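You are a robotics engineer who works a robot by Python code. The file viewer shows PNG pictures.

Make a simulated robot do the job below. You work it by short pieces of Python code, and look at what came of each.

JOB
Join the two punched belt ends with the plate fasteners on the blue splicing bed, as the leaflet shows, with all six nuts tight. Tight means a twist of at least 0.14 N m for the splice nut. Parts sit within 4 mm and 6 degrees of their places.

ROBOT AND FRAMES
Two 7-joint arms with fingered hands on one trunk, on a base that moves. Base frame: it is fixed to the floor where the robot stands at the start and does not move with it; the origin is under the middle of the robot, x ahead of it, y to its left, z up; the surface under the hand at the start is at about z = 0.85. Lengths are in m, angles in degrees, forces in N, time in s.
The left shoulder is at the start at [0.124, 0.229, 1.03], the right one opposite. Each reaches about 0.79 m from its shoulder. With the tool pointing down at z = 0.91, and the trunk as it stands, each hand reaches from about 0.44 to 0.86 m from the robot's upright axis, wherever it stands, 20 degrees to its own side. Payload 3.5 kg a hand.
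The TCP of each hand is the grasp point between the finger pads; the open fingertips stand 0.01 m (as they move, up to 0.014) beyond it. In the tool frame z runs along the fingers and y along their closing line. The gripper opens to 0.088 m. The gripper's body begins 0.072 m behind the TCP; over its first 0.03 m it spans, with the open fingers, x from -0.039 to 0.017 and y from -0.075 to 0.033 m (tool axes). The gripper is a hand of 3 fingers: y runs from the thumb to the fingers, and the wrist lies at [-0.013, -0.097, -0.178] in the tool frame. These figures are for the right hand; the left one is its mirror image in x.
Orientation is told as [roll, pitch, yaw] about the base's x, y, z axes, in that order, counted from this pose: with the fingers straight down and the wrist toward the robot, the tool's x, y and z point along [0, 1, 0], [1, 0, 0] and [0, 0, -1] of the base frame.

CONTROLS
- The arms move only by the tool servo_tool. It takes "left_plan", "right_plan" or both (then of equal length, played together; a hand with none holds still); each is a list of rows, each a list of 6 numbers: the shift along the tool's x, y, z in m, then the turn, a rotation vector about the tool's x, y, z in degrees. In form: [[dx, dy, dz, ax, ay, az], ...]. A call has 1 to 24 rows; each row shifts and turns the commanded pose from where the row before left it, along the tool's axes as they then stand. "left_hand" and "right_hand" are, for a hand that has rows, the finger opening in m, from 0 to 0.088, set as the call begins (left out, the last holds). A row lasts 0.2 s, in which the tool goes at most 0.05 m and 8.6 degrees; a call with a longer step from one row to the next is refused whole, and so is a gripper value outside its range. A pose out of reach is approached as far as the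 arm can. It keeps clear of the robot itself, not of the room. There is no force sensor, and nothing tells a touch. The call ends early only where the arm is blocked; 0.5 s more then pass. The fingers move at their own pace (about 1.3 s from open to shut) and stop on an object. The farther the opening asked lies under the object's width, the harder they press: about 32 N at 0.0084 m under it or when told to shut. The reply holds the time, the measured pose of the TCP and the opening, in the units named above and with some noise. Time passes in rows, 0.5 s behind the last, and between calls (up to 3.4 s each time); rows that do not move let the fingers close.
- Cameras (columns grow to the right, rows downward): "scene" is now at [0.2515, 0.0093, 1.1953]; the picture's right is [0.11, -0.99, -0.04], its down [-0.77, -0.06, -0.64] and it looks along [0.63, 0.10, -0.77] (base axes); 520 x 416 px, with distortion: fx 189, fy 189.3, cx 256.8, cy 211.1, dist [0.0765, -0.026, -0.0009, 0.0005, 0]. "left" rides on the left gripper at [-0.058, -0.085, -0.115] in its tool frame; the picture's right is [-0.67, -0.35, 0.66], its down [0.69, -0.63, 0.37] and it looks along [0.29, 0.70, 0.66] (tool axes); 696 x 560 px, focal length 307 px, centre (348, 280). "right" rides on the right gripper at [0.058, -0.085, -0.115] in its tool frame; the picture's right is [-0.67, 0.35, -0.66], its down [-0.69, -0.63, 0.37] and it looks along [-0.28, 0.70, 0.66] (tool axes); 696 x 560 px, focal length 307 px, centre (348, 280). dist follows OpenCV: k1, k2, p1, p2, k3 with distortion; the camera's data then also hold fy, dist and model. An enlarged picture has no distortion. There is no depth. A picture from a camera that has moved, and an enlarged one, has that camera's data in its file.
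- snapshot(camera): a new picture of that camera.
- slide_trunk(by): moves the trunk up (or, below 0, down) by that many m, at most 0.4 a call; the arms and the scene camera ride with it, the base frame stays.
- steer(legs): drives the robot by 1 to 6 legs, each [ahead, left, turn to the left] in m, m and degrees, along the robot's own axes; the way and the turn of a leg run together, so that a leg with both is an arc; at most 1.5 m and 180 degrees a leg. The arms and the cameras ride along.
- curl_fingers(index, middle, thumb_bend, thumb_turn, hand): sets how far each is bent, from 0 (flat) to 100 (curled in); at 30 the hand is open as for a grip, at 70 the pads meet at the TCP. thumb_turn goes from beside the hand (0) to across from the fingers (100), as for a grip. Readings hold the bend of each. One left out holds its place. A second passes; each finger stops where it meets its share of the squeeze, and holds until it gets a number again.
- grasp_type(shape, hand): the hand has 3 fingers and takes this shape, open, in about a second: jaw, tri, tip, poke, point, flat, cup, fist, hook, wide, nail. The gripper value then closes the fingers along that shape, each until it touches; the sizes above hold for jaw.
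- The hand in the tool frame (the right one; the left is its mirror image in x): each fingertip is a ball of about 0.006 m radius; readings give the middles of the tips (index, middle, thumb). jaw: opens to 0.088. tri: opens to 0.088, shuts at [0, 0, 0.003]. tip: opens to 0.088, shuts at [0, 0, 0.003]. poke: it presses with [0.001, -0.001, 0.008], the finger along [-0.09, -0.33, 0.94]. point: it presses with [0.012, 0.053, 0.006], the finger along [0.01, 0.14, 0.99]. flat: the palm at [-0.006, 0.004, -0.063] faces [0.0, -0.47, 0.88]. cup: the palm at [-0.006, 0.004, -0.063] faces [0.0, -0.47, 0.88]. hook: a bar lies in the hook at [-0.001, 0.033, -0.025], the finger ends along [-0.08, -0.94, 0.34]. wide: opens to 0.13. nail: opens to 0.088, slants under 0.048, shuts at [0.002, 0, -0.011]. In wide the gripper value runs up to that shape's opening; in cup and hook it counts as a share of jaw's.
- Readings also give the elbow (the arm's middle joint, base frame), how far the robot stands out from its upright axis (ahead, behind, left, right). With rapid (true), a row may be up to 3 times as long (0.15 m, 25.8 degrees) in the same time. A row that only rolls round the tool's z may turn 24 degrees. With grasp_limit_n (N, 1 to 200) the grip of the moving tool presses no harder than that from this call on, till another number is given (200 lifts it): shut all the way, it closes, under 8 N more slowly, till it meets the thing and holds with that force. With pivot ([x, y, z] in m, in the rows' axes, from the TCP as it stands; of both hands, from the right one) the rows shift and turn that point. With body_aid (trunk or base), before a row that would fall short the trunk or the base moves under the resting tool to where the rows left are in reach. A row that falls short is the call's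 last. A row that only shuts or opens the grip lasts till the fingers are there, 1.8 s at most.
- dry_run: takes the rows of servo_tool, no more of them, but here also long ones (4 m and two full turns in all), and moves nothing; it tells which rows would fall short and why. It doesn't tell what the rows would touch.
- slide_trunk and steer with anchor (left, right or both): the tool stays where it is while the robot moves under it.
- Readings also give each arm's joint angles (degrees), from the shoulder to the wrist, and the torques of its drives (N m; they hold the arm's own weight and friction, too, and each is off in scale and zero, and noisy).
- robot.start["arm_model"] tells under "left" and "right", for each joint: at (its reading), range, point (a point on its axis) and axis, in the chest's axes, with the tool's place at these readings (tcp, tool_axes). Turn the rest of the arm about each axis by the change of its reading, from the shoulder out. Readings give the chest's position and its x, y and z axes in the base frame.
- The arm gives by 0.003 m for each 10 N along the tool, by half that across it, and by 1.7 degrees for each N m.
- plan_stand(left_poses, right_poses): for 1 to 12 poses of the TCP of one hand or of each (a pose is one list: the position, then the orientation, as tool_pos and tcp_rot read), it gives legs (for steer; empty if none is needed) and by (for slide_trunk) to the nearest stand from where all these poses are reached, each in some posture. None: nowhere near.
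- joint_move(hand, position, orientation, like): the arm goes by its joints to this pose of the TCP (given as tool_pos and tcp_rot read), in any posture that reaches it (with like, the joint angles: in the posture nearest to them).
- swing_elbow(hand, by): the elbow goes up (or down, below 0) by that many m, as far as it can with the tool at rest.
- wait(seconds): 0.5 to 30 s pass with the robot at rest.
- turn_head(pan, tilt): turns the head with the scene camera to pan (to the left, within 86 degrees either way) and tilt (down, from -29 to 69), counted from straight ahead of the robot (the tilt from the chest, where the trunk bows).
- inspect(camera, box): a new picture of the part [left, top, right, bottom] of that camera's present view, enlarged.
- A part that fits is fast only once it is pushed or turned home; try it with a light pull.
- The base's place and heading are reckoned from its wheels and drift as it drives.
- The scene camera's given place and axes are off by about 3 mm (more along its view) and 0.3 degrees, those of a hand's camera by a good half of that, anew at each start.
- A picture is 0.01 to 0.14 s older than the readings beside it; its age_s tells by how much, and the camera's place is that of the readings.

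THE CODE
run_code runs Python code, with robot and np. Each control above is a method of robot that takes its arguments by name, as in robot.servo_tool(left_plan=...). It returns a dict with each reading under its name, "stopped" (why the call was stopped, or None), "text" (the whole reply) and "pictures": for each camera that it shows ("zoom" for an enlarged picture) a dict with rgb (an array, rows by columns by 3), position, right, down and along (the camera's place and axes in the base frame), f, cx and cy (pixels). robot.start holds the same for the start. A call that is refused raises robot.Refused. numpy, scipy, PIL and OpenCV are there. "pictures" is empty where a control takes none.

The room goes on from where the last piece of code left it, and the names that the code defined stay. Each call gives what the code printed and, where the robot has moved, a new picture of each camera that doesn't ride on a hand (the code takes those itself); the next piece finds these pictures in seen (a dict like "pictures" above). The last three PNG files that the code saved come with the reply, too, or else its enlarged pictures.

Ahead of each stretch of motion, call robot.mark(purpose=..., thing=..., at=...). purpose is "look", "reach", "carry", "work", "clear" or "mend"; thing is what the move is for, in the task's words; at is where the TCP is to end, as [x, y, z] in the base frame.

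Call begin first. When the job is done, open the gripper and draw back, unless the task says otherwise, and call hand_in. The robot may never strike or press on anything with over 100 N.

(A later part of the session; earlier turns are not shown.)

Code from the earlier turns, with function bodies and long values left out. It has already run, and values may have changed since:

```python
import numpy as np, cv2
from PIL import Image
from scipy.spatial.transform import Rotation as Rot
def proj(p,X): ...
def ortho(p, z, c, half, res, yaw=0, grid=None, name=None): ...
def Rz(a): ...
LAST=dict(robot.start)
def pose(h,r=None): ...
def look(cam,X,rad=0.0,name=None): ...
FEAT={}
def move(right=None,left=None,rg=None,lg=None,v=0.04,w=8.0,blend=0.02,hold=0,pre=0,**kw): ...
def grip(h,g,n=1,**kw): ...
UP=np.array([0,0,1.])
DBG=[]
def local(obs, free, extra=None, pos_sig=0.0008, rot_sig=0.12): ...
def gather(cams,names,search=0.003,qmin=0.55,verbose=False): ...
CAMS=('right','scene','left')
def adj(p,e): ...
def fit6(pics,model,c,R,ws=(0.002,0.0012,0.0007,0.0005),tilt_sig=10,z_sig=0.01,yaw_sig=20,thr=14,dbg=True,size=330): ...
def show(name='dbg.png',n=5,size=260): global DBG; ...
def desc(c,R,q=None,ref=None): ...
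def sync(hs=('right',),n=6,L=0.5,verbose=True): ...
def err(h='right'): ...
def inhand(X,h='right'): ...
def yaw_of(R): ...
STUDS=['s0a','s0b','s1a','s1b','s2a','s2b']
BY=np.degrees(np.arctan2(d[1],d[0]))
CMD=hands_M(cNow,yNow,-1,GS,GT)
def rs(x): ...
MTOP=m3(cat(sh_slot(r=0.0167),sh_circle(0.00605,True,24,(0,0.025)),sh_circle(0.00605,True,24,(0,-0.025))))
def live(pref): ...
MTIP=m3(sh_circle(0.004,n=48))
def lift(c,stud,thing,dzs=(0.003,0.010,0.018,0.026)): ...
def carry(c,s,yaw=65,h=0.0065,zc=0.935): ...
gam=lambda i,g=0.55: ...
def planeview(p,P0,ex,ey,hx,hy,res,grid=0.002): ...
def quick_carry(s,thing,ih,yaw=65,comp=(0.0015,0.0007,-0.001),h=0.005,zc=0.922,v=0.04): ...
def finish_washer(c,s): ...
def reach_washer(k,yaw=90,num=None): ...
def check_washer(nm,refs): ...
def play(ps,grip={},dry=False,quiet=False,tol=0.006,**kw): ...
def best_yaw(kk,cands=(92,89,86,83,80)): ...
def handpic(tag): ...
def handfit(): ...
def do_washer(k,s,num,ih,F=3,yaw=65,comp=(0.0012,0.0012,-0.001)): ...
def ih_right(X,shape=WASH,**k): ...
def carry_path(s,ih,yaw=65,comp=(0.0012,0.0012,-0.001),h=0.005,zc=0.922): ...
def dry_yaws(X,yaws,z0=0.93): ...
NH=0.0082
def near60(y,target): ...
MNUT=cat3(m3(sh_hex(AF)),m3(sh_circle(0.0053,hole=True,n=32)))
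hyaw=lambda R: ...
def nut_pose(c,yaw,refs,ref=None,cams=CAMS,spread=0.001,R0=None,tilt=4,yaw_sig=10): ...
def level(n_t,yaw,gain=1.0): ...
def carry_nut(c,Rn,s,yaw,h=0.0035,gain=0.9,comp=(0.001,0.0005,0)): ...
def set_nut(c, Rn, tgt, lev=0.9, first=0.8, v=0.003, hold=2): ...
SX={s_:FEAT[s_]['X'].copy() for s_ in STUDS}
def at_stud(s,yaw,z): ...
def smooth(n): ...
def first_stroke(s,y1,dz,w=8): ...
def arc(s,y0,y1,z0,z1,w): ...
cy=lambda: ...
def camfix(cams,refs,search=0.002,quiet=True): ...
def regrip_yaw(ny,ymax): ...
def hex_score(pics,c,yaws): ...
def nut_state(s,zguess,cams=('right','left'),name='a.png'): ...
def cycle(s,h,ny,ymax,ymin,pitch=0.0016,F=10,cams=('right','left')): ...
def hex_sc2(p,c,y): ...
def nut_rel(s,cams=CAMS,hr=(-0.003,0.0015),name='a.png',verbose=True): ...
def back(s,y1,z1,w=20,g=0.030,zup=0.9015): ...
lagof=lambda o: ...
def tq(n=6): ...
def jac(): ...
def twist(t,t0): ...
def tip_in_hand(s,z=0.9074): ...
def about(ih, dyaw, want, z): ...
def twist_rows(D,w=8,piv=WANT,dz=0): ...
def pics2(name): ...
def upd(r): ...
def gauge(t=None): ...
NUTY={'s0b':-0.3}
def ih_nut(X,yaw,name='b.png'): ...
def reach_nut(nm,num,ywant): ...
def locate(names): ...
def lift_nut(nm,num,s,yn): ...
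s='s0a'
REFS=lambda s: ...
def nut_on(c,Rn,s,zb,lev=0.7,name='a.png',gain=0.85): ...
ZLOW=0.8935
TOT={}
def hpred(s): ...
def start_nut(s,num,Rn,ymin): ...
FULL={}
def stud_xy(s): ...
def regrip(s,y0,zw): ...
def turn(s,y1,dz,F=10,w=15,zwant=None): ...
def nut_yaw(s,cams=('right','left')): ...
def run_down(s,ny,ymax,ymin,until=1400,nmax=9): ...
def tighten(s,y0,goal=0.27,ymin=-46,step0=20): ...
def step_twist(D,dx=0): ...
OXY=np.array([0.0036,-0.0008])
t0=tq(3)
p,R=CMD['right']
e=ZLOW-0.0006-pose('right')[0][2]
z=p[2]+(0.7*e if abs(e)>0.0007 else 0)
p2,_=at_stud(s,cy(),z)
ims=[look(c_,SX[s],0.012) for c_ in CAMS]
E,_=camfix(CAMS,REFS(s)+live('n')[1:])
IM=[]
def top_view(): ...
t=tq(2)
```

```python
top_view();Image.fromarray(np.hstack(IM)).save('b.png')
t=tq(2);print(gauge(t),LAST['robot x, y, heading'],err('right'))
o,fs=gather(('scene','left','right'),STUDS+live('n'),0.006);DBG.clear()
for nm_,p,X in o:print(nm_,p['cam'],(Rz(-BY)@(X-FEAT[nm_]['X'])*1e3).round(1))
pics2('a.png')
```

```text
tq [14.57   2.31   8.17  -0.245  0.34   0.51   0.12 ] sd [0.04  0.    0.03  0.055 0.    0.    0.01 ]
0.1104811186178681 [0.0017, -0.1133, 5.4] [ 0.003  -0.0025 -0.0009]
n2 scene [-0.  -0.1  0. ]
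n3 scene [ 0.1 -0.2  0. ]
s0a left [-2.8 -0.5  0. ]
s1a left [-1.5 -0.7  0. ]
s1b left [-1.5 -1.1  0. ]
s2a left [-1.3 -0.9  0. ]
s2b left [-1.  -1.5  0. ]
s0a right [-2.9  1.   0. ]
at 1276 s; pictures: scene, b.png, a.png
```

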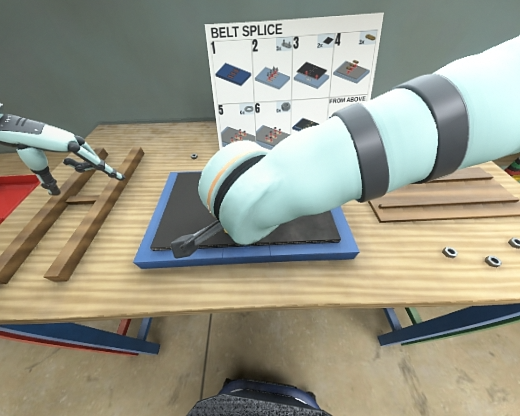

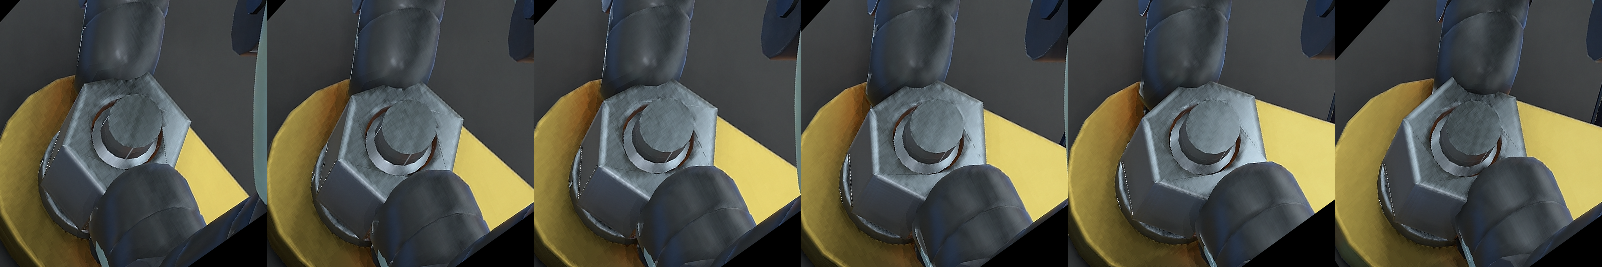

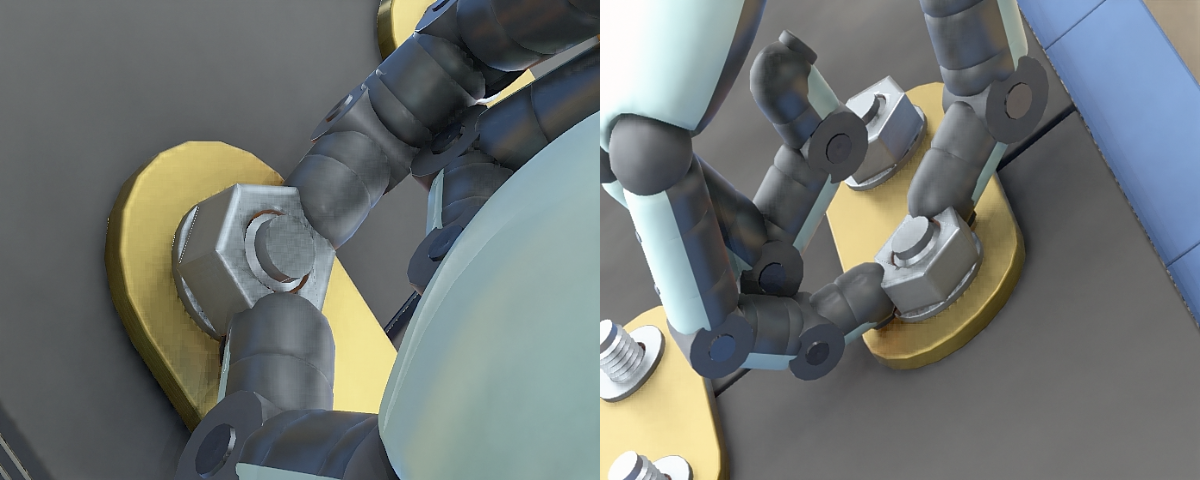

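```python
_loc=local
def local(obs,free,*a,**k):
    if not obs:return {},{},[]
    return _loc(obs,free,*a,**k)
_camfix2=camfix
def camfix(cams,refs,search=0.003,quiet=True):return _camfix2(cams,refs,search,quiet)
OXY=np.array([0.0026,-0.0008])
regrip(s,50,ZLOW-0.0005);t0=tq(2);print('g0',gauge(t0))
ih,ny=tip_in_hand(s);assert abs(ny-57.6)<8
p,R=CMD['right'];e=ZLOW-0.0006-pose('right')[0][2];z=p[2]+(0.7*e if abs(e)>0.0007 else 0)
p2=np.r_[p[:2],z]+R@np.r_[0.7*(ih[:2]-[0.0027,-0.001]),0]
play({'right':[(p2,R)]*4},{'right':0.0},grasp_limit_n=200);IM=[];top_view()
t=tq(1);print('shut %.3f'%gauge(t),LAST['right_fingertips'][::2],LAST['right_bend'])
r=upd(robot.curl_fingers(thumb_turn=95,hand='right'));print(r['right_shape'],r['right_bend'],r['right_fingertips'],r['right_finger_gap'],r['right_joint torques'][4:],'gauge %.3f'%gauge());top_view()
Image.fromarray(np.hstack(IM)).save('b.png');pics2('a.png')
```

```text
t=1280.3 right pos [0.4514 0.0218 0.894 ] err [-1.4 -0.8  1. ] rot [-0.2, 0.0, 63.4] rerr [-0.1 -0.2 -0. ] gap 0.0331 bend [66.0, 93.0, 43.0, 100.0]
   drift [-0.7 -0.8 -0.4] stud moved [0.2 1.8 0. ]
tq [14.87   3.505  7.24  -1.105 -0.215  0.155  0.015] sd [0.02  0.065 0.06  0.035 0.005 0.005 0.015]
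g0 -0.009174539785080336
  stud in hand [  3.86   1.5  -13.6 ] q 0.81 nut yaw 56.6 lag 6.8
t=1286.4 right pos [0.453  0.0249 0.8929] err [0.8 1.1 0.9] rot [0.0, 0.0, 63.2] rerr [ 0.   0.  -0.2] gap 0.0136 bend [73.0, 94.0, 50.0, 100.0]
tq [14.11  2.44  7.11  0.63  0.26  0.37  0.03] sd [0. 0. 0. 0. 0. 0. 0.]
shut -0.033 [[0.0048, 0.0116, -0.009], [0.0019, -0.0135, -0.0118]] [73.0, 98.0, 50.0, 100.0]
fingers [76.0, 100.0, 100.0, 92.0] [[0.0035, 0.006, -0.0118], [-0.0072, -0.0042, -0.0484], [0.014, -0.0025, -0.0185]] 0.0 [0.94, -0.35, -0.09] gauge -0.057
at 1288 s; pictures: scene, b.png, a.png
```

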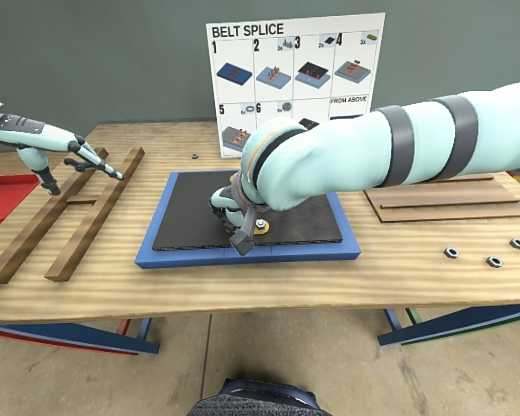

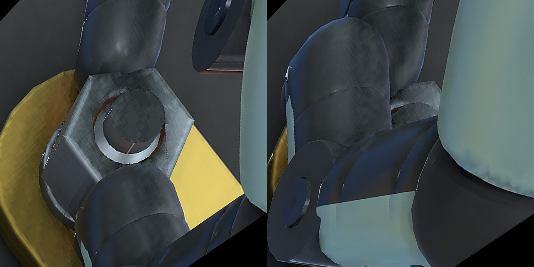

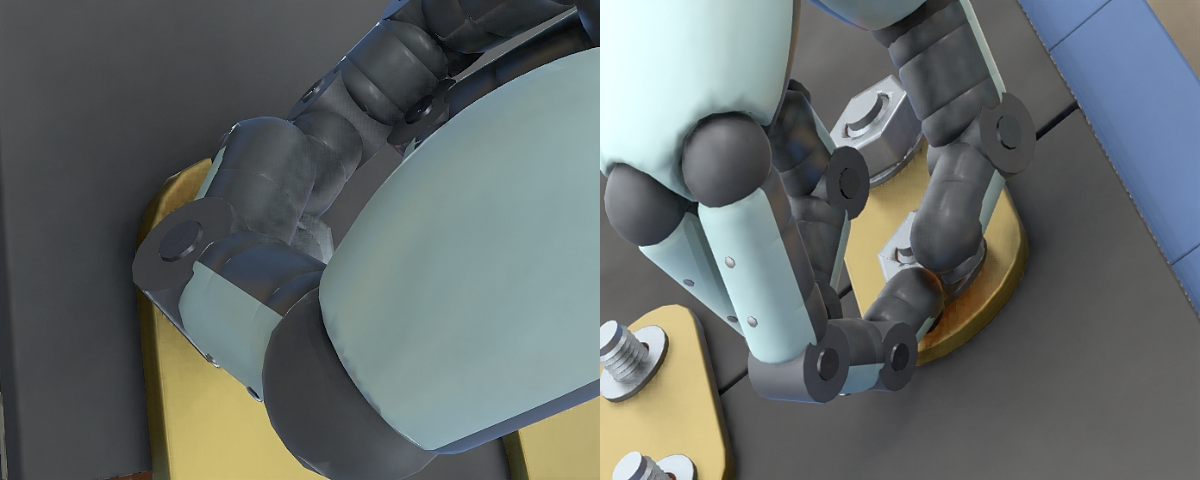

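```python
p,R=CMD['right'];robot.mark(purpose='mend',thing='nut 2',at=(p+0.024*UP).tolist())
move(right=[(p+0.024*UP,R)],v=0.008)
r=upd(robot.servo_tool(right_plan=[[0,0,0,0,0,0]],right_hand=0.030));print(r['right_shape'],r['right_bend'],r['right_fingertips'])
o=nut_rel(s,hr=(-0.004,-0.001));print([near60(x[3]-BY,50) for x in o]);pics2('b.png')
```

```text
t=1289.8 right pos [0.4525 0.0228 0.9158] err [ 0.3 -1.  -0.2] rot [0.1, 0.1, 63.2] rerr [-0.   0.1 -0.2] gap 0.0000 bend [79.0, 100.0, 100.0, 94.0]
nail [67.0, 93.0, 48.0, 100.0] [[0.0027, 0.0196, -0.0102], [-0.0072, -0.0027, -0.0394], [0.0017, -0.0215, -0.0114]]
   right tip [-0.72 -2.11] h -2.17 lag 8.6 q 0.88 0.60
   left tip [-0.87  0.5 ] h -0.80 lag 9.2 q 0.65 0.55
[np.float64(58.381796212934695), np.float64(58.9539977886669)]
at 1296 s; pictures: scene, a.png, b.png
```

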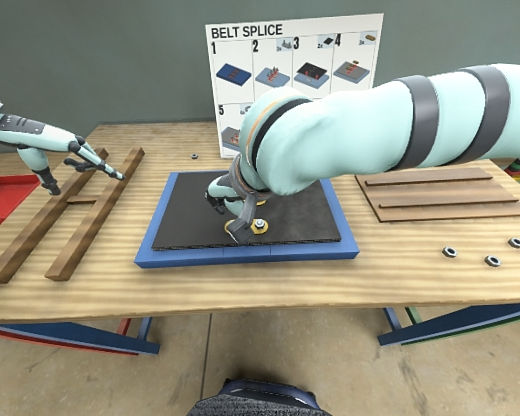

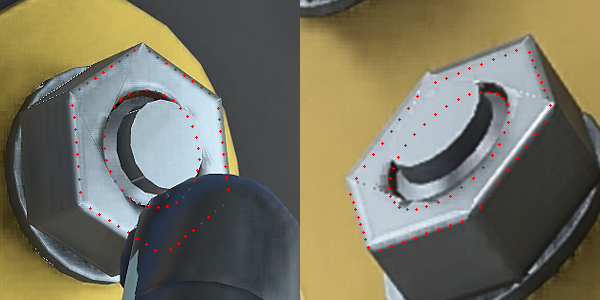

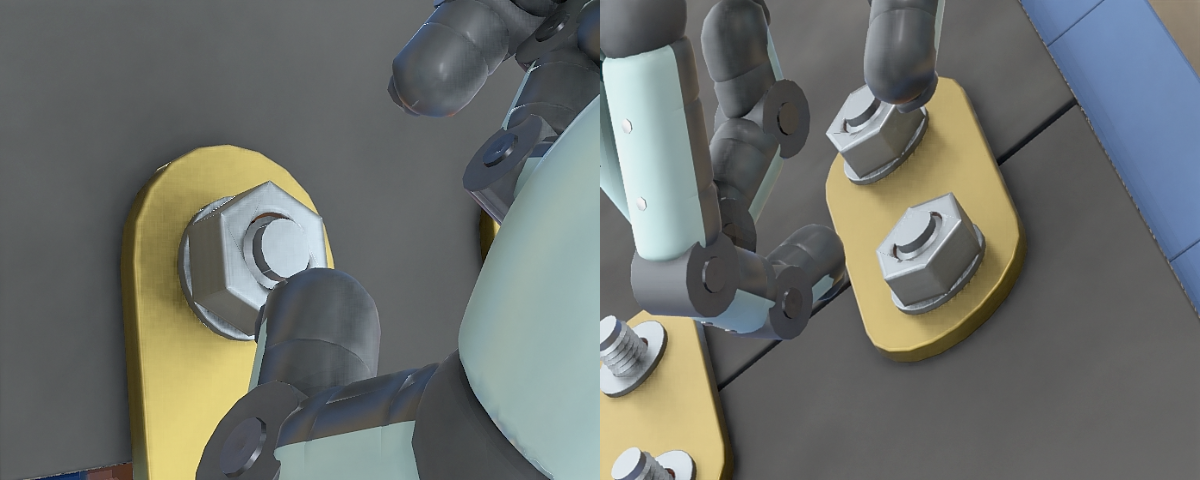

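```python
OXY=np.array([0.0020,-0.0008]);robot.mark(purpose='work',thing='nut 2',at=at_stud(s,35,ZLOW)[0].tolist())
sync(('right',),6)
move(right=[at_stud(s,53,0.903),at_stud(s,53,ZLOW-0.0008)],v=0.006,blend=0.002,hold=2)
t0=tq(2);ih,ny=tip_in_hand(s)
p,R=CMD['right'];e=ZLOW-0.0008-pose('right')[0][2];z=p[2]+(0.7*e if abs(e)>0.0007 else 0)
p2=np.r_[p[:2],z]+R@np.r_[0.7*(ih[0]-0.0021),0,0]
play({'right':[(p2,R)]*4},{'right':0.0},grasp_limit_n=200);IM=[];top_view();print(LAST['right_fingertips'][::2],LAST['right_joint torques'])
def step_twist(D,piv):
    play({'right':twist_rows(D,w=7,piv=np.array(piv))},quiet=True);p,R=pose('right');top_view()
    print('  yaw %.1f gauge %.3f gap %.4f z %.4f'%(cy(),gauge(),LAST['right_finger_gap'],p[2]),LAST['right_fingertips'][::2],LAST['right_joint torques'],'rerr',np.degrees(Rot.from_matrix(CMD['right'][1].T@R).as_rotvec()).round(1),'err',(R.T@err('right')*1e3).round(1))
for i in range(5):
    step_twist(6,(0.002,-0.009))
    if gauge()>0.33 or LAST['right_joint torques'][4]>2.4 or LAST['right_finger_gap']<0.0055:break
Image.fromarray(np.hstack(IM)).save('b.png')
```

```text
sync right true-my [0.44 0.48 0.41] [0.   0.01 0.01] reading-true [-0.18 -1.17 -0.62] [-0.05  0.12 -0.22] rms 0.59
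t=1297.2 right pos [0.451  0.0229 0.8923] err [-1.1 -1.3 -0.4] rot [-0.1, 0.3, 66.6] rerr [-0.3  0.   0.2] gap 0.0284 bend [67.0, 93.0, 49.0, 100.0]
tq [14.955  3.59   7.305 -0.96  -0.175  0.175  0.025] sd [0.015 0.15  0.015 0.05  0.005 0.005 0.005]
  stud in hand [  0.14  -0.08 -15.  ] q 0.92 nut yaw 57.6 lag 4.4
t=1301.6 right pos [0.4533 0.0239 0.8919] err [-0.1  0.2 -0.8] rot [-0.1, 0.3, 66.5] rerr [-0.3  0.   0.1] gap 0.0130 bend [73.0, 94.0, 50.0, 100.0]
[[0.0022, 0.0099, -0.0102], [0.002, -0.0168, -0.0125]] [14.44, 3.93, 7.07, -0.13, 0.0, 0.14, 0.03]
  yaw 47.0 gauge 0.108 gap 0.0080 z 0.8950 [[0.0032, 0.01, -0.009], [0.0002, -0.0154, -0.0114]] [12.54, 3.84, 5.12, -1.7, -0.34, -0.16, 0.07] rerr [-0.2  0.2 -0.3] err [ 1.3 -1.2 -2.3]
  yaw 41.0 gauge 0.077 gap 0.0071 z 0.8953 [[0.0032, 0.01, -0.009], [-0.0011, -0.0147, -0.0106]] [12.02, 5.32, 3.68, -2.09, -0.33, -0.62, -0.02] rerr [ 0.   0.  -0.6] err [ 2.4 -1.5 -2.6]
  yaw 35.0 gauge 0.141 gap 0.0070 z 0.8954 [[0.0032, 0.01, -0.009], [-0.0011, -0.0147, -0.0106]] [12.8, 5.44, 3.23, -2.9, -0.56, -0.84, 0.02] rerr [ 0.1  0.3 -0.4] err [ 2.4 -1.4 -2.7]
  yaw 29.0 gauge 0.163 gap 0.0065 z 0.8937 [[0.0032, 0.01, -0.009], [-0.0008, -0.0147, -0.0096]] [12.62, 6.41, 2.52, -4.13, -0.68, -1.13, 0.02] rerr [-0.  -0.2 -0.5] err [ 3.2 -1.5 -1. ]
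  yaw 23.0 gauge 0.088 gap 0.0045 z 0.8929 [[0.0028, 0.0077, -0.0101], [-0.0012, -0.0136, -0.0106]] [12.44, 6.58, 2.07, -2.77, -0.18, -1.29, -0.11] rerr [ 0.3 -0.  -0.3] err [ 4.  -1.3 -0.2]
at 1305 s; pictures: scene, b.png
```

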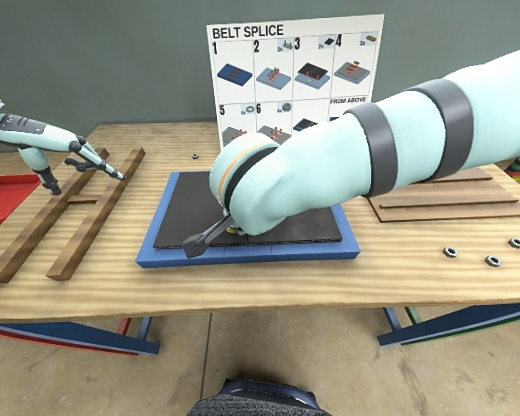

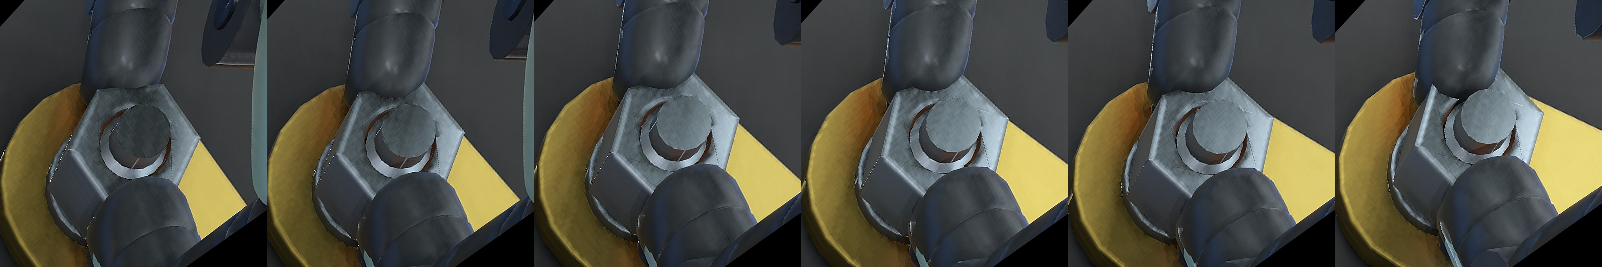

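```python
robot.mark(purpose='clear',thing='nut 2',at=CMD['right'][0].tolist())
grip('right',0.030);t0=tq(2);print(gauge(t0))
o=nut_rel(s,cams=('right','left'),hr=(-0.004,-0.001));print([near60(x[3]-BY,50) for x in o]);NUTY['s0a']=58.4
print(np.abs(MTOP[0]).max(0))
FEAT['s0a']['gone']=True;OXY=np.array([0.0022,-0.0008])
sync(('right',),6)
ih,yn=reach_nut('n2',3,45)
```

```text
t=1306.9 right pos [0.4556 0.0193 0.8941] err [-0.8 -0.7  1.4] rot [-0.1, 0.1, 36.2] rerr [-0.1  0.  -0.2] gap 0.0314 bend [66.0, 93.0, 46.0, 100.0]
tq [14.155  3.885  6.75  -1.635 -0.345  0.02   0.015] sd [0.015 0.025 0.02  0.015 0.015 0.    0.005]
-0.04057386698249454
   right tip [-1.46 -0.25] h -2.13 lag 19.3 q 0.94 0.60
   left tip [0.32 0.56] h -0.67 lag 14.3 q 0.69 0.60
[np.float64(42.11511228705925), np.float64(37.04400931366446)]
[0.0167 0.0416 0.    ]
sync right true-my [-0.93 -0.75 -0.29] [-0.   -0.02 -0.02] reading-true [0.04 0.17 1.69] [-0.14  0.04 -0.21] rms 0.43
DRY 14 every row is in reach
right fingertips at the last pose, as now bent (base frame): [[0.508, -0.352, 0.855], [0.5, -0.376, 0.884], [0.483, -0.387, 0.856]]
t=1315.7 right pos [ 0.4969 -0.3703  0.8614] err [ 0.5 -0.4 -0.1] rot [0.0, 0.1, 54.4] rerr [-0.1  0.1 -0.2] gap 0.0310 bend [66.0, 93.0, 47.0, 100.0]
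elbow [0.219, -0.6162, 1.1] [101.3, 112.1, -86.6, 126.3, 127.1, -48.7, -8.2]
right cam: nut in hand [ 1.86 -0.27  3.3 ] yaw-hand 0.4 {'r0': 0.71}
t=1318.9 right pos [ 0.4974 -0.3689  0.8463] err [0.7 0.7 1.9] rot [0.0, 0.0, 54.4] rerr [ 0.   0.  -0.2] gap 0.0310 bend [67.0, 93.0, 47.0, 100.0]
right cam: nut in hand [  1.34  -1.48 -11.8 ] yaw-hand 1.0 {'r0': 0.64}
[[0.0015, 0.0216, -0.0108], [-0.0066, -0.0026, -0.0398], [0.0006, -0.0218, -0.0125]]
at 1319 s; pictures: scene, a.png
```

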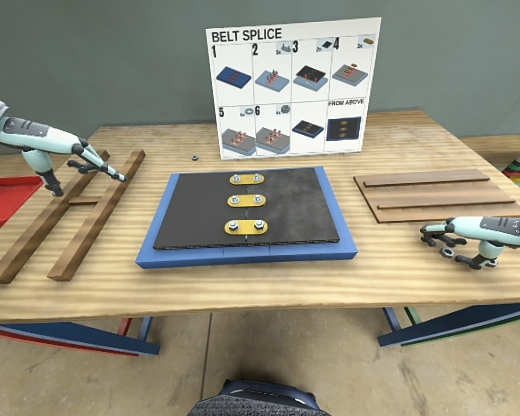

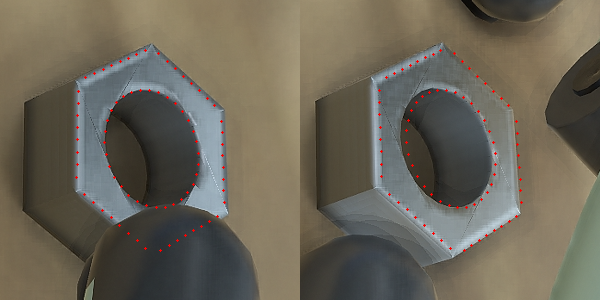

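```python
def survey(names):
    FULL.clear();cams=('scene','left');E,o=camfix(cams,[n for n in STUDS if not FEAT[n].get('gone')]+live('n'),quiet=False);ys=np.arange(0,60,0.75)
    for s_ in names:
        pics=[adj(look(cam,SX[s_],0.02),E[cam]) for cam in cams];best=None
        for dx in (0,-1,1):
            for dy in (0,-1,1):
                try:o=fit6(pics,MTIP,SX[s_]+np.array([dx,dy,0])*0.0012,np.eye(3),ws=(0.0008,0.0005,0.0004),tilt_sig=0.01,yaw_sig=0.01,z_sig=0.0005,dbg=False)
                except Exception:continue
                if best is None or sum(o[2].values())>sum(best[2].values())+0.02:best=o
        c,R,q=best;print(s_,end=' ');desc(c,R,q,SX[s_])
        if sum(q.values())>1.4:SX[s_]=c.copy();FEAT[s_]['X']=c.copy()
        if s_ in NUTY:
            hs=np.arange(-0.004,-0.001,0.0002);S=np.array([hex_score(pics,c+h_*UP,ys) for h_ in hs]);i,j=np.unravel_index(S.argmax(),S.shape)
            c2,R2,q2=fit6(pics,MNUT,c+hs[i]*UP,Rz(ys[j]),ws=(0.0006,0.0004),tilt_sig=0.1,yaw_sig=2,size=280)
            y=near60(yaw_of(R2)-BY,NUTY[s_]);print('    nut h %.2f (%.2f) yaw %.1f was %.1f'%((c2-c)[2]*1e3,hs[i]*1e3,y,NUTY[s_]),q2);NUTY[s_]=y
    show('a.png',n=4,size=280)
survey(['s0a','s0b','s1a','s1b'])
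```

```text
refs [('s1a', 's'), ('s1b', 's'), ('s2a', 's'), ('s2b', 's'), ('n2', 's'), ('s1a', 'l'), ('s1b', 'l'), ('s2a', 'l'), ('s2b', 'l')] [('s1a', 'scene', 0.4), ('s1b', 'scene', 0.4), ('s2b', 'scene', 0.46)] {'l': [0.5, -0.6, 0.4], 's': [0.1, -1.0, 0.1]}
s0a c [0.4522 0.0227 0.9077] uvz mm [ 0.8  -2.04  0.27] roll/pitch/yaw [  0.     0.   -13.43] {'s0': 0.81, 'l1': 0.75}
    nut h -2.49 (-2.60) yaw 36.5 was 58.4 {'s0': 0.86, 'l1': 0.8}
s0b c [ 0.4628 -0.0262  0.9078] uvz mm [ 0.46 -0.37  0.3 ] roll/pitch/yaw [ -0.     0.   -13.43] {'s0': 0.85, 'l1': 0.79}
    nut h -2.36 (-2.40) yaw 7.7 was -0.3 {'s0': 0.84, 'l1': 0.7}
s1a c [0.5206 0.0401 0.9074] uvz mm [0.13 0.21 0.03] roll/pitch/yaw [  0.     0.   -13.43] {'s0': 1.0, 'l1': 1.0}
s1b c [ 0.5316 -0.0087  0.9075] uvz mm [-0.28  0.19  0.12] roll/pitch/yaw [ -0.    -0.   -13.43] {'s0': 1.0, 'l1': 0.98}
at 1328 s; pictures: a.png
```

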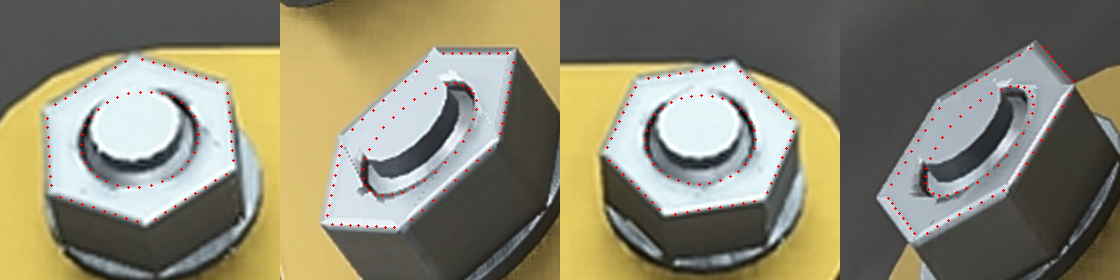

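```python
for i in range(2):
    upd(robot.wait(seconds=30));upd(robot.wait(seconds=30));print(LAST['clock']);survey(['s0a','s0b'])
```

```text
1390.3
refs [('s1a', 's'), ('s1b', 's'), ('s2a', 's'), ('s2b', 's'), ('n2', 's'), ('s1a', 'l'), ('s1b', 'l'), ('s2a', 'l'), ('s2b', 'l')] [('s2b', 'scene', 0.32)] {'l': [0.7, -0.1, 0.5], 's': [0.2, -0.6, 0.1]}
s0a c [0.4522 0.0229 0.9077] uvz mm [ 0.01  0.18 -0.04] roll/pitch/yaw [ -0.     0.   -13.43] {'s0': 0.98, 'l1': 0.83}
    nut h -2.43 (-2.40) yaw 36.2 was 36.5 {'s0': 0.88, 'l1': 0.74}
s0b c [ 0.4627 -0.026   0.9077] uvz mm [-0.08  0.21 -0.07] roll/pitch/yaw [ -0.     0.   -13.43] {'s0': 0.96, 'l1': 0.88}
    nut h -2.35 (-2.20) yaw 7.7 was 7.7 {'s0': 0.85, 'l1': 0.6}
1455.7
refs [('s1a', 's'), ('s1b', 's'), ('s2a', 's'), ('s2b', 's'), ('n2', 's'), ('s1a', 'l'), ('s1b', 'l'), ('s2a', 'l'), ('s2b', 'l')] [('s2b', 'scene', 0.37)] {'l': [0.8, -0.1, 0.5], 's': [0.2, -0.6, 0.3]}
s0a c [0.4522 0.0229 0.9078] uvz mm [ 0.03 -0.01  0.05] roll/pitch/yaw [ -0.     0.   -13.43] {'s0': 0.96, 'l1': 0.83}
    nut h -2.41 (-2.40) yaw 36.4 was 36.2 {'s0': 0.86, 'l1': 0.72}
s0b c [ 0.4627 -0.026   0.9078] uvz mm [ 0.07 -0.03  0.09] roll/pitch/yaw [ -0.     0.   -13.43] {'s0': 0.88, 'l1': 0.88}
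    nut h -2.37 (-2.40) yaw 7.2 was 7.7 {'s0': 0.71, 'l1': 0.69}
at 1459 s; pictures: scene, a.png
```

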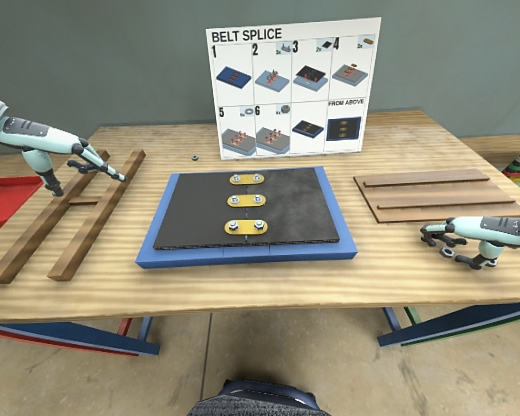

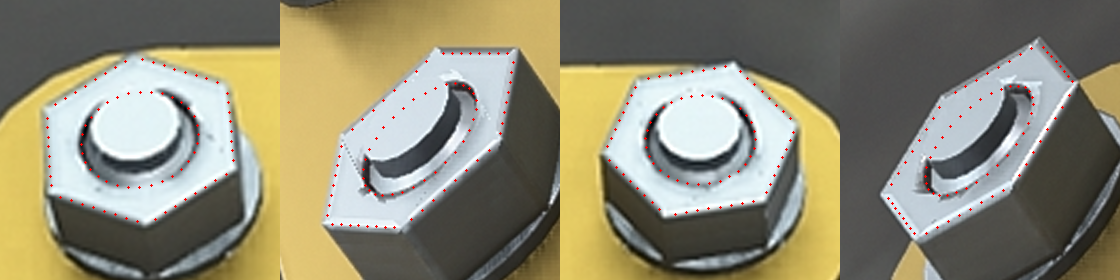

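```python
print(LAST['clock'],LAST['right_tool_pos'],LAST['right_finger_gap'],LAST['right_shape'],err('right'))
s='s1b';c,Rn,q=lift_nut('n2',3,s,yn)
assert sum(q.values())>1.0 and Rn[2,2]>0.985
c,Rn=carry_nut(c,Rn,s,125,h=0.003,gain=0.8,comp=(0.002,0.0012,0))
c,Rn,q=nut_pose(c,0,REFS(s),ref=SX[s],R0=Rn,tilt=6,cams=('right','scene'),spread=0.0018);show('b.png',n=3,size=400)
print(LAST['right_elbow'],LAST['right_joint angles'])
```

```text
1455.7 [0.4977, -0.3685, 0.8455] 0.0298 nail [0.001  0.0011 0.0011]
t=1462.3 right pos [ 0.4964 -0.3695  0.8458] err [-0.3  0.1  1.4] rot [0.0, 0.1, 54.4] rerr [-0.1  0.1 -0.2] gap 0.0145 bend [73.0, 95.0, 50.0, 100.0]
[[0.002, 0.011, -0.011], [-0.0068, -0.0023, -0.0417], [0.002, -0.0153, -0.0119]]
t=1464.3 right pos [ 0.4971 -0.3687  0.9097] err [0.4 0.9 1.3] rot [0.0, 0.1, 54.4] rerr [-0.1  0.1 -0.2] gap 0.0122 bend [73.0, 99.0, 50.0, 100.0]
[[0.0027, 0.0105, -0.0104], [-0.0071, -0.0033, -0.0473], [0.002, -0.0153, -0.0119]]
c [ 0.4954 -0.3673  0.9216] uvz mm [ 1.08  0.52 -1.35] roll/pitch/yaw [ 1.57  2.11 42.58] {'r0': 0.35, 's1': 0.76}
  normal uv deg [2.6 0.3] in hand [  2.2   0.2 -11.9] nut yaw - hand 1.6
DRY 15 every row is in reach
right fingertips at the last pose, as now bent (base frame): [[0.522, -0.002, 0.918], [0.538, -0.005, 0.955], [0.541, -0.02, 0.917]]
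t=1471.5 right pos [ 0.5321 -0.0082  0.9079] err [ 1.  -0.2  1. ] rot [-1.2, -1.4, 138.5] rerr [-0.2 -0.2  0.1] gap 0.0135 bend [74.0, 100.0, 50.0, 100.0]
c [ 0.533  -0.0083  0.919 ] uvz mm [ 1.43  0.14 11.41] roll/pitch/yaw [  4.51  -8.11 126.18] {'r0': 0.49, 's1': 0.61}
  normal uv deg [ 8.4 -3.8] in hand [ -0.8  -0.4 -11.1] nut yaw - hand 1.1
[0.4575, -0.307, 1.023] [106.9, 28.9, -59.6, 65.1, 156.3, -109.5, -35.9]
at 1472 s; pictures: scene, a.png, b.png
```

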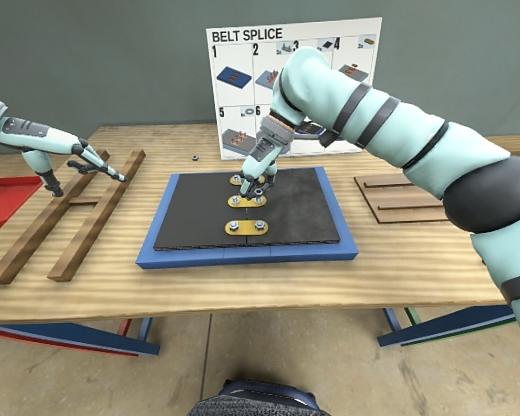

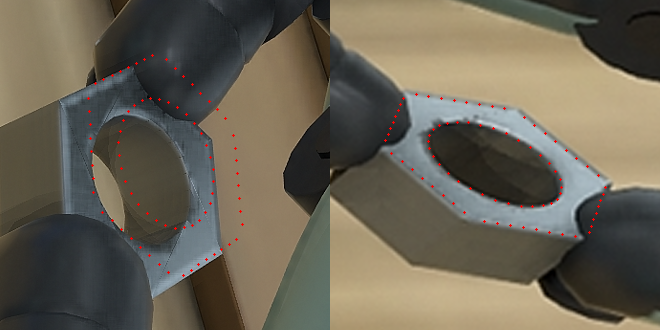

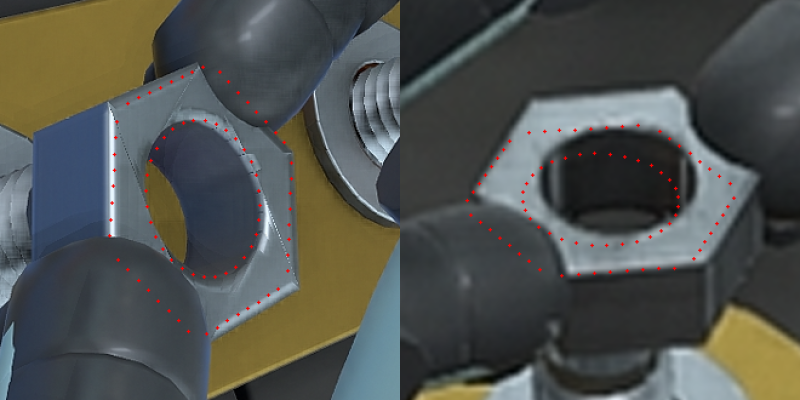

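```python
def ring_score(p,c):
    a=np.radians(np.arange(0,360,10));rr=np.arange(0.0046,0.00621,0.0002);X=c+np.stack([np.cos(a),np.sin(a),0*a],-1)[None]*rr[:,None,None]
    uv=proj(p,X).astype(np.float32);v=cv2.remap(p['_blur'],uv[...,0],uv[...,1],cv2.INTER_LINEAR,borderMode=cv2.BORDER_REPLICATE).mean(-1)
    return np.clip(v[3:]-v[:-3],-15,40).mean(1).max()*6
def hex_sc1(p,c,yaw):
    ss=np.linspace(-0.0038,0.0038,11);rr=np.arange(0.0074,0.00901,0.0002);a=np.radians(yaw+60*np.arange(6));n=np.stack([np.cos(a),np.sin(a),0*a],-1);t=np.stack([-np.sin(a),np.cos(a),0*a],-1)
    X=c+n[:,None,None]*rr[None,:,None,None]+t[:,None,None]*ss[None,None,:,None];uv=proj(p,X.reshape(-1,len(ss),3)).astype(np.float32)
    v=cv2.remap(p['_blur'],uv[...,0],uv[...,1],cv2.INTER_LINEAR,borderMode=cv2.BORDER_REPLICATE).reshape(6,len(rr),len(ss),3)
    return np.linalg.norm(np.median(np.clip(v[:,2:]-v[:,:-2],-30,30),axis=2),axis=-1).max(1).sum()
def search2d(p,c,yaw,rad=0.005,st=0.0004):
    ppm=p['f']/((c-p['position'])@p['along'])*1e-3;p['_blur']=cv2.GaussianBlur(p['rgb'].astype(np.float32),(0,0),max(0.7,0.14*ppm))
    g=np.arange(-rad,rad+1e-9,st);b=max((hex_sc1(p,c+[x,y,0],yaw)+ring_score(p,c+[x,y,0]),x,y) for x in g for y in g);return c+[b[1],b[2],0]
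def nut_pose(c,yaw,refs,ref=None,cams=('right','scene'),spread=0.001,R0=None,tilt=4,yaw_sig=4):
    if R0 is not None:yaw=yaw_of(R0)
    E,_=camfix(cams,refs);pics=[adj(p,E[p['cam']]) for p in (look(cam,c,0.022) for cam in cams) if p is not None]
    A=np.zeros((3,3));b=np.zeros(3);rays=[]
    for p in pics:
        X=search2d(p,c,yaw,rad=0.005 if spread>0.0011 else 0.0028);d=X-p['position'];d/=np.linalg.norm(d);M=np.eye(3)-np.outer(d,d);A+=M;b+=M@X;rays.append((M,X))
    c=np.linalg.solve(A+1e-3*np.eye(3),b+1e-3*c);miss=max(np.linalg.norm(M@(c-X)) for M,X in rays)
    c,R,q=fit6(pics,MNUT,c,Rz(yaw),ws=(0.001,0.0007,0.0005,0.0004),tilt_sig=tilt,yaw_sig=yaw_sig);desc(c,R,q,ref)
    hy=hyaw(pose('right')[1]);print('  miss %.2f normal uv deg'%(miss*1e3),np.degrees((Rz(-BY)@R[:,2])[:2]).round(1),'in hand',inhand(c),'nut yaw - hand %.1f'%(near60(yaw_of(R),hy)-hy));return c,R,q
FULL.clear();DBG.clear()
c,Rn,q=nut_pose(c,hyaw(pose('right')[1])+1,REFS(s),ref=SX[s],tilt=6,spread=0.002);show('b.png',n=3,size=400)
```

```text
c [ 0.5331 -0.0089  0.9205] uvz mm [ 1.37 -0.54 12.93] roll/pitch/yaw [ -3.06   1.25 128.86] {'r0': 0.49, 's1': 0.74}
  miss 0.07 normal uv deg [-3.2 -0.9] in hand [ -0.3  -0.9 -12.6] nut yaw - hand 3.8
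at 1475 s; pictures: b.png
```

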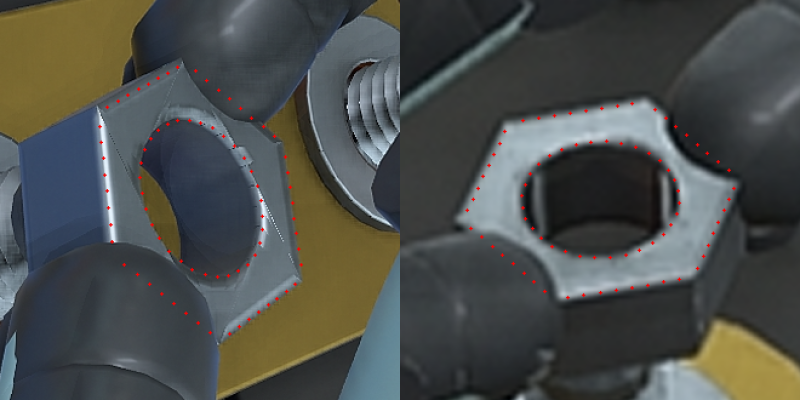

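```python
def seat_nut(c,Rn,s):
    c,Rn,q=nut_on(c,Rn,s,-0.001);d=c-NH*Rn[:,2]-SX[s];print('bottom',(Rz(-BY)@d*1e3).round(2))
    assert np.hypot(*d[:2])<0.0016 and sum(q.values())>1.05 and Rn[2,2]>0.992
    c,Rn,q=nut_on(c,Rn,s,-0.0046,lev=0.3,name='b.png');return c,Rn,q
def start_nut(s,num,Rn,ymin):
    robot.mark(purpose='work',thing='nut %d'%num,at=at_stud(s,ymin,0.897)[0].tolist())
    ps=first_stroke(s,ymin,-0.0008);assert 'every row' in play({'right':ps},dry=True)['text']
    y0=cy()+1.5;play({'right':ps});print('gauge %.3f'%gauge())
    TOT[s]=y0-ymin;ny=nut_yaw(s);TOT[s]=y0-ny;return ny
c,Rn,q=seat_nut(c,Rn,s)
d=c-SX[s]
assert 0.0034<d[2]<0.0048 and np.hypot(*d[:2])<0.0012 and Rn[2,2]>0.995
ny=start_nut(s,3,Rn,-48)
```

```text
t=1478.0 right pos [ 0.5291 -0.008   0.9023] err [-0.1  0.2  1.1] rot [1.2, -2.3, 138.5] rerr [-0.2  0.1  0.1] gap 0.0124 bend [73.0, 100.0, 50.0, 100.0]
c [ 0.5313 -0.0079  0.9148] uvz mm [-0.13  0.9   7.27] roll/pitch/yaw [  1.4    0.43 127.34] {'r0': 0.61, 's1': 0.78}
  miss 0.03 normal uv deg [0.9 1.2] in hand [ -1.3  -1.  -12.6] nut yaw - hand 2.3
[[0.0028, 0.011, -0.0106], [-0.0075, -0.0025, -0.0479], [0.0024, -0.0141, -0.0124]]
bottom [-0.25  0.73 -0.93]
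t=1480.9 right pos [ 0.5297 -0.0081  0.8992] err [0.1 0.6 1.6] rot [0.5, -2.4, 138.5] rerr [-0.  -0.1  0.1] gap 0.0120 bend [73.0, 100.0, 50.0, 100.0]
c [ 0.5315 -0.0089  0.9114] uvz mm [-0.11 -0.14  3.88] roll/pitch/yaw [ -1.53   1.73 126.23] {'r0': 0.53, 's1': 0.74}
  miss 0.14 normal uv deg [-2.3  0.5] in hand [ -0.5  -1.4 -12.3] nut yaw - hand 1.2
[[0.0023, 0.0114, -0.0093], [-0.0075, -0.0025, -0.0479], [0.0017, -0.0148, -0.0112]]
start offset [2.7 0.1 0. ] [-2.5  0.6 -0. ] 23
DRY 23 every row is in reach
right fingertips at the last pose, as now bent (base frame): [[0.541, -0.015, 0.907], [0.525, -0.016, 0.945], [0.519, -0.001, 0.908]]
t=1486.7 right pos [ 0.5308 -0.0108  0.8974] err [0.8 0.4 0.6] rot [0.1, -0.1, -34.6] rerr [ 0.  -0.1 -0. ] gap 0.0123 bend [73.0, 100.0, 50.0, 100.0]
gauge -0.069
   nut yaw -43.4 lag 4.6 peak 2.12
at 1489 s; pictures: scene, b.png, a.png
```

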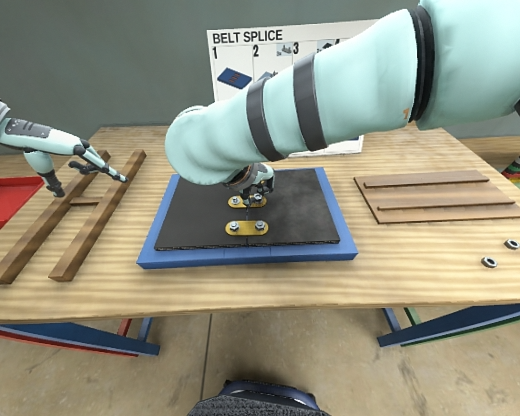

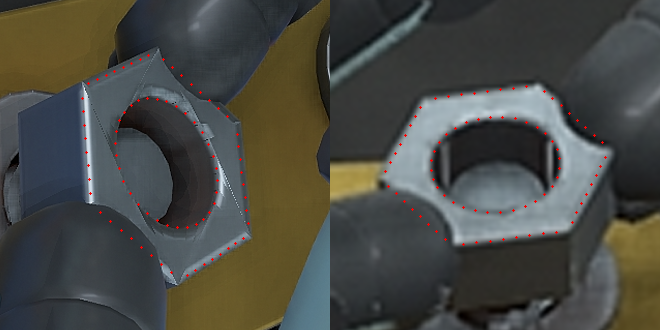

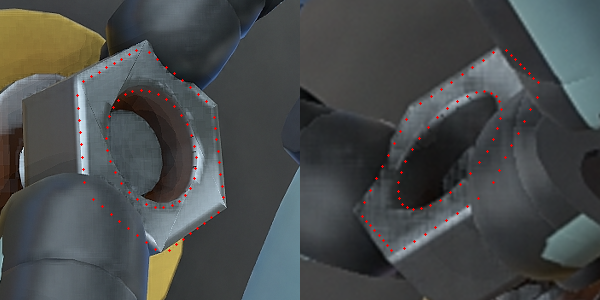

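```python
OXY=np.array([0.0016,-0.0008]);EB=np.array([0.0006,0.0012,-0.0002])
ny=run_down(s,ny,136,-49,until=1400,nmax=3)
print(TOT,ny)
```

```text
t=1494.7 right pos [ 0.5327 -0.0077  0.8984] err [1.5 0.4 1.7] rot [-0.1, 0.0, 148.3] rerr [ 0.1 -0.1  0.3] gap 0.0297 bend [67.0, 93.0, 48.0, 100.0]
   drift [0.9 0.3 0.5] stud moved [-1.6  0.5  0. ]
t=1499.1 right pos [ 0.5287 -0.0111  0.8953] err [-0.9  0.5  0.1] rot [0.2, 0.1, -35.7] rerr [ 0.2 -0.  -0.1] gap 0.0122 bend [73.0, 100.0, 50.0, 100.0]
   nut yaw -37.4 lag 11.7 peak 2.14
   total 344 pred h 2.72 gauge -0.016
t=1506.5 right pos [ 0.5287 -0.0073  0.8957] err [-1.3  0.8 -0.3] rot [0.2, -0.2, 149.5] rerr [-0.1  0.3  0.1] gap 0.0308 bend [66.0, 93.0, 47.0, 100.0]
   drift [-0.6 -0.4 -0.2] stud moved [-0.2  0.7  0. ]
t=1511.6 right pos [ 0.5285 -0.011   0.8949] err [-0.8  0.2 -0.1] rot [0.3, 0.0, -35.7] rerr [ 0.2 -0.2 -0.1] gap 0.0114 bend [74.0, 100.0, 50.0, 100.0]
   nut yaw -43.4 lag 5.7 peak 1.94
   total 530 pred h 1.94 gauge -0.063
t=1518.9 right pos [ 0.5292 -0.0064  0.895 ] err [-0.6  1.2 -0.2] rot [-0.1, -0.1, 147.9] rerr [ 0.1  0.  -0.1] gap 0.0297 bend [66.0, 93.0, 48.0, 100.0]
   drift [0.3 0.4 0. ] stud moved [-0.2  0.5  0. ]
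t=1523.6 right pos [ 0.5293 -0.0113  0.8931] err [ 0.2 -0.5 -1.3] rot [0.2, 0.0, -35.8] rerr [ 0.2 -0.1 -0.2] gap 0.0111 bend [73.0, 100.0, 50.0, 100.0]
   nut yaw -41.9 lag 7.3 peak 2.05
   total 708 pred h 1.20 gauge -0.026
{'s0a': np.float64(1504.9393099476206), 's1b': np.float64(708.3837177883935)} -41.92582177125658
at 1526 s; pictures: scene, a.png
```

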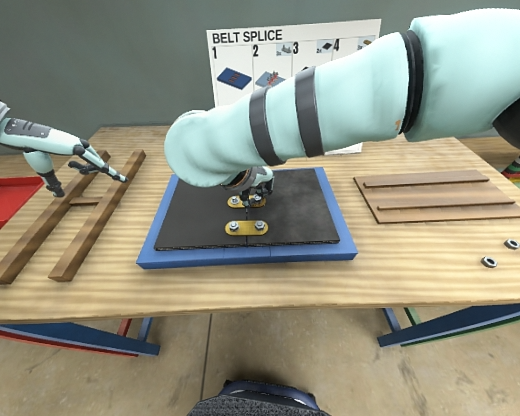

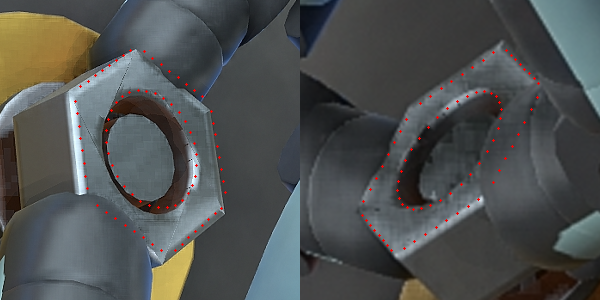

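```python
ny=run_down(s,ny,136,-49,until=1440)
o=nut_rel(s,cams=('right','left'),name='b.png');print(TOT,ny)
```

```text
t=1531.4 right pos [ 0.5295 -0.0078  0.8927] err [ 0.  -0.5 -1.7] rot [0.1, -0.4, 149.3] rerr [ 0.1  0.4 -0.1] gap 0.0305 bend [66.0, 93.0, 48.0, 100.0]
   drift [ 0.4  0.5 -1.2] stud moved [-0.1  0.3  0. ]
t=1535.9 right pos [ 0.5287 -0.0109  0.8942] err [-0.2 -0.2  0.5] rot [0.3, -0.1, -35.7] rerr [ 0.2 -0.3 -0.1] gap 0.0109 bend [73.0, 100.0, 50.0, 100.0]
   nut yaw -41.9 lag 7.2 peak 1.93
   total 888 pred h 0.45 gauge -0.034
t=1543.6 right pos [ 0.5285 -0.0067  0.8943] err [-0.8  0.4  0.6] rot [0.0, -0.3, 149.4] rerr [ 0.2  0.3 -0. ] gap 0.0305 bend [66.0, 93.0, 47.0, 100.0]
   drift [-0.5  0.6 -0.4] stud moved [0.2 0.3 0. ]
t=1549.2 right pos [ 0.529  -0.0109  0.8939] err [ 0.  -0.5  0.8] rot [0.0, -0.1, -35.5] rerr [-0.1 -0.1  0.1] gap 0.0106 bend [74.0, 100.0, 50.0, 100.0]
   nut yaw -41.9 lag 7.0 peak 1.93
   total 1068 pred h -0.30 gauge -0.002
t=1556.6 right pos [ 0.5294 -0.0061  0.8937] err [-0.   0.8  0.2] rot [0.1, -0.3, 149.6] rerr [0.1 0.3 0.2] gap 0.0298 bend [66.0, 93.0, 48.0, 100.0]
   drift [0.6 0.2 0.3] stud moved [0.1 0.2 0. ]
t=1562.1 right pos [ 0.5298 -0.0101  0.8939] err [0.7 0.2 0.1] rot [-0.1, 0.0, -35.3] rerr [-0.1  0.1  0.3] gap 0.0125 bend [73.0, 100.0, 50.0, 100.0]
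   nut yaw -46.4 lag 2.3 peak 2.15
   total 1253 pred h -1.07 gauge -0.011
t=1569.1 right pos [ 0.5288 -0.0071  0.8934] err [-0.8 -0.4 -0.1] rot [0.0, 0.1, 145.0] rerr [-0.1 -0.1 -0. ] gap 0.0297 bend [65.0, 93.0, 48.0, 100.0]
   drift [-0.1 -0.4  0.3] stud moved [-0.2  0.1  0. ]
t=1574.6 right pos [ 0.5287 -0.0109  0.8935] err [-0.2 -0.6 -0.3] rot [0.3, -0.1, -35.5] rerr [ 0.2 -0.3  0.1] gap 0.0108 bend [73.0, 100.0, 50.0, 100.0]
   nut yaw -47.9 lag 1.0 peak 2.05
   total 1434 pred h -1.83 gauge 0.064
   right tip [ 0.57 -0.04] h -2.05 lag 1.3 q 0.88 0.45
   left tip [0.31 0.07] h -2.06 lag 3.6 q 0.96 0.65
{'s0a': np.float64(1504.9393099476206), 's1b': np.float64(1434.3837177883934)} -47.92582177125658
at 1580 s; pictures: scene, a.png, b.png
```

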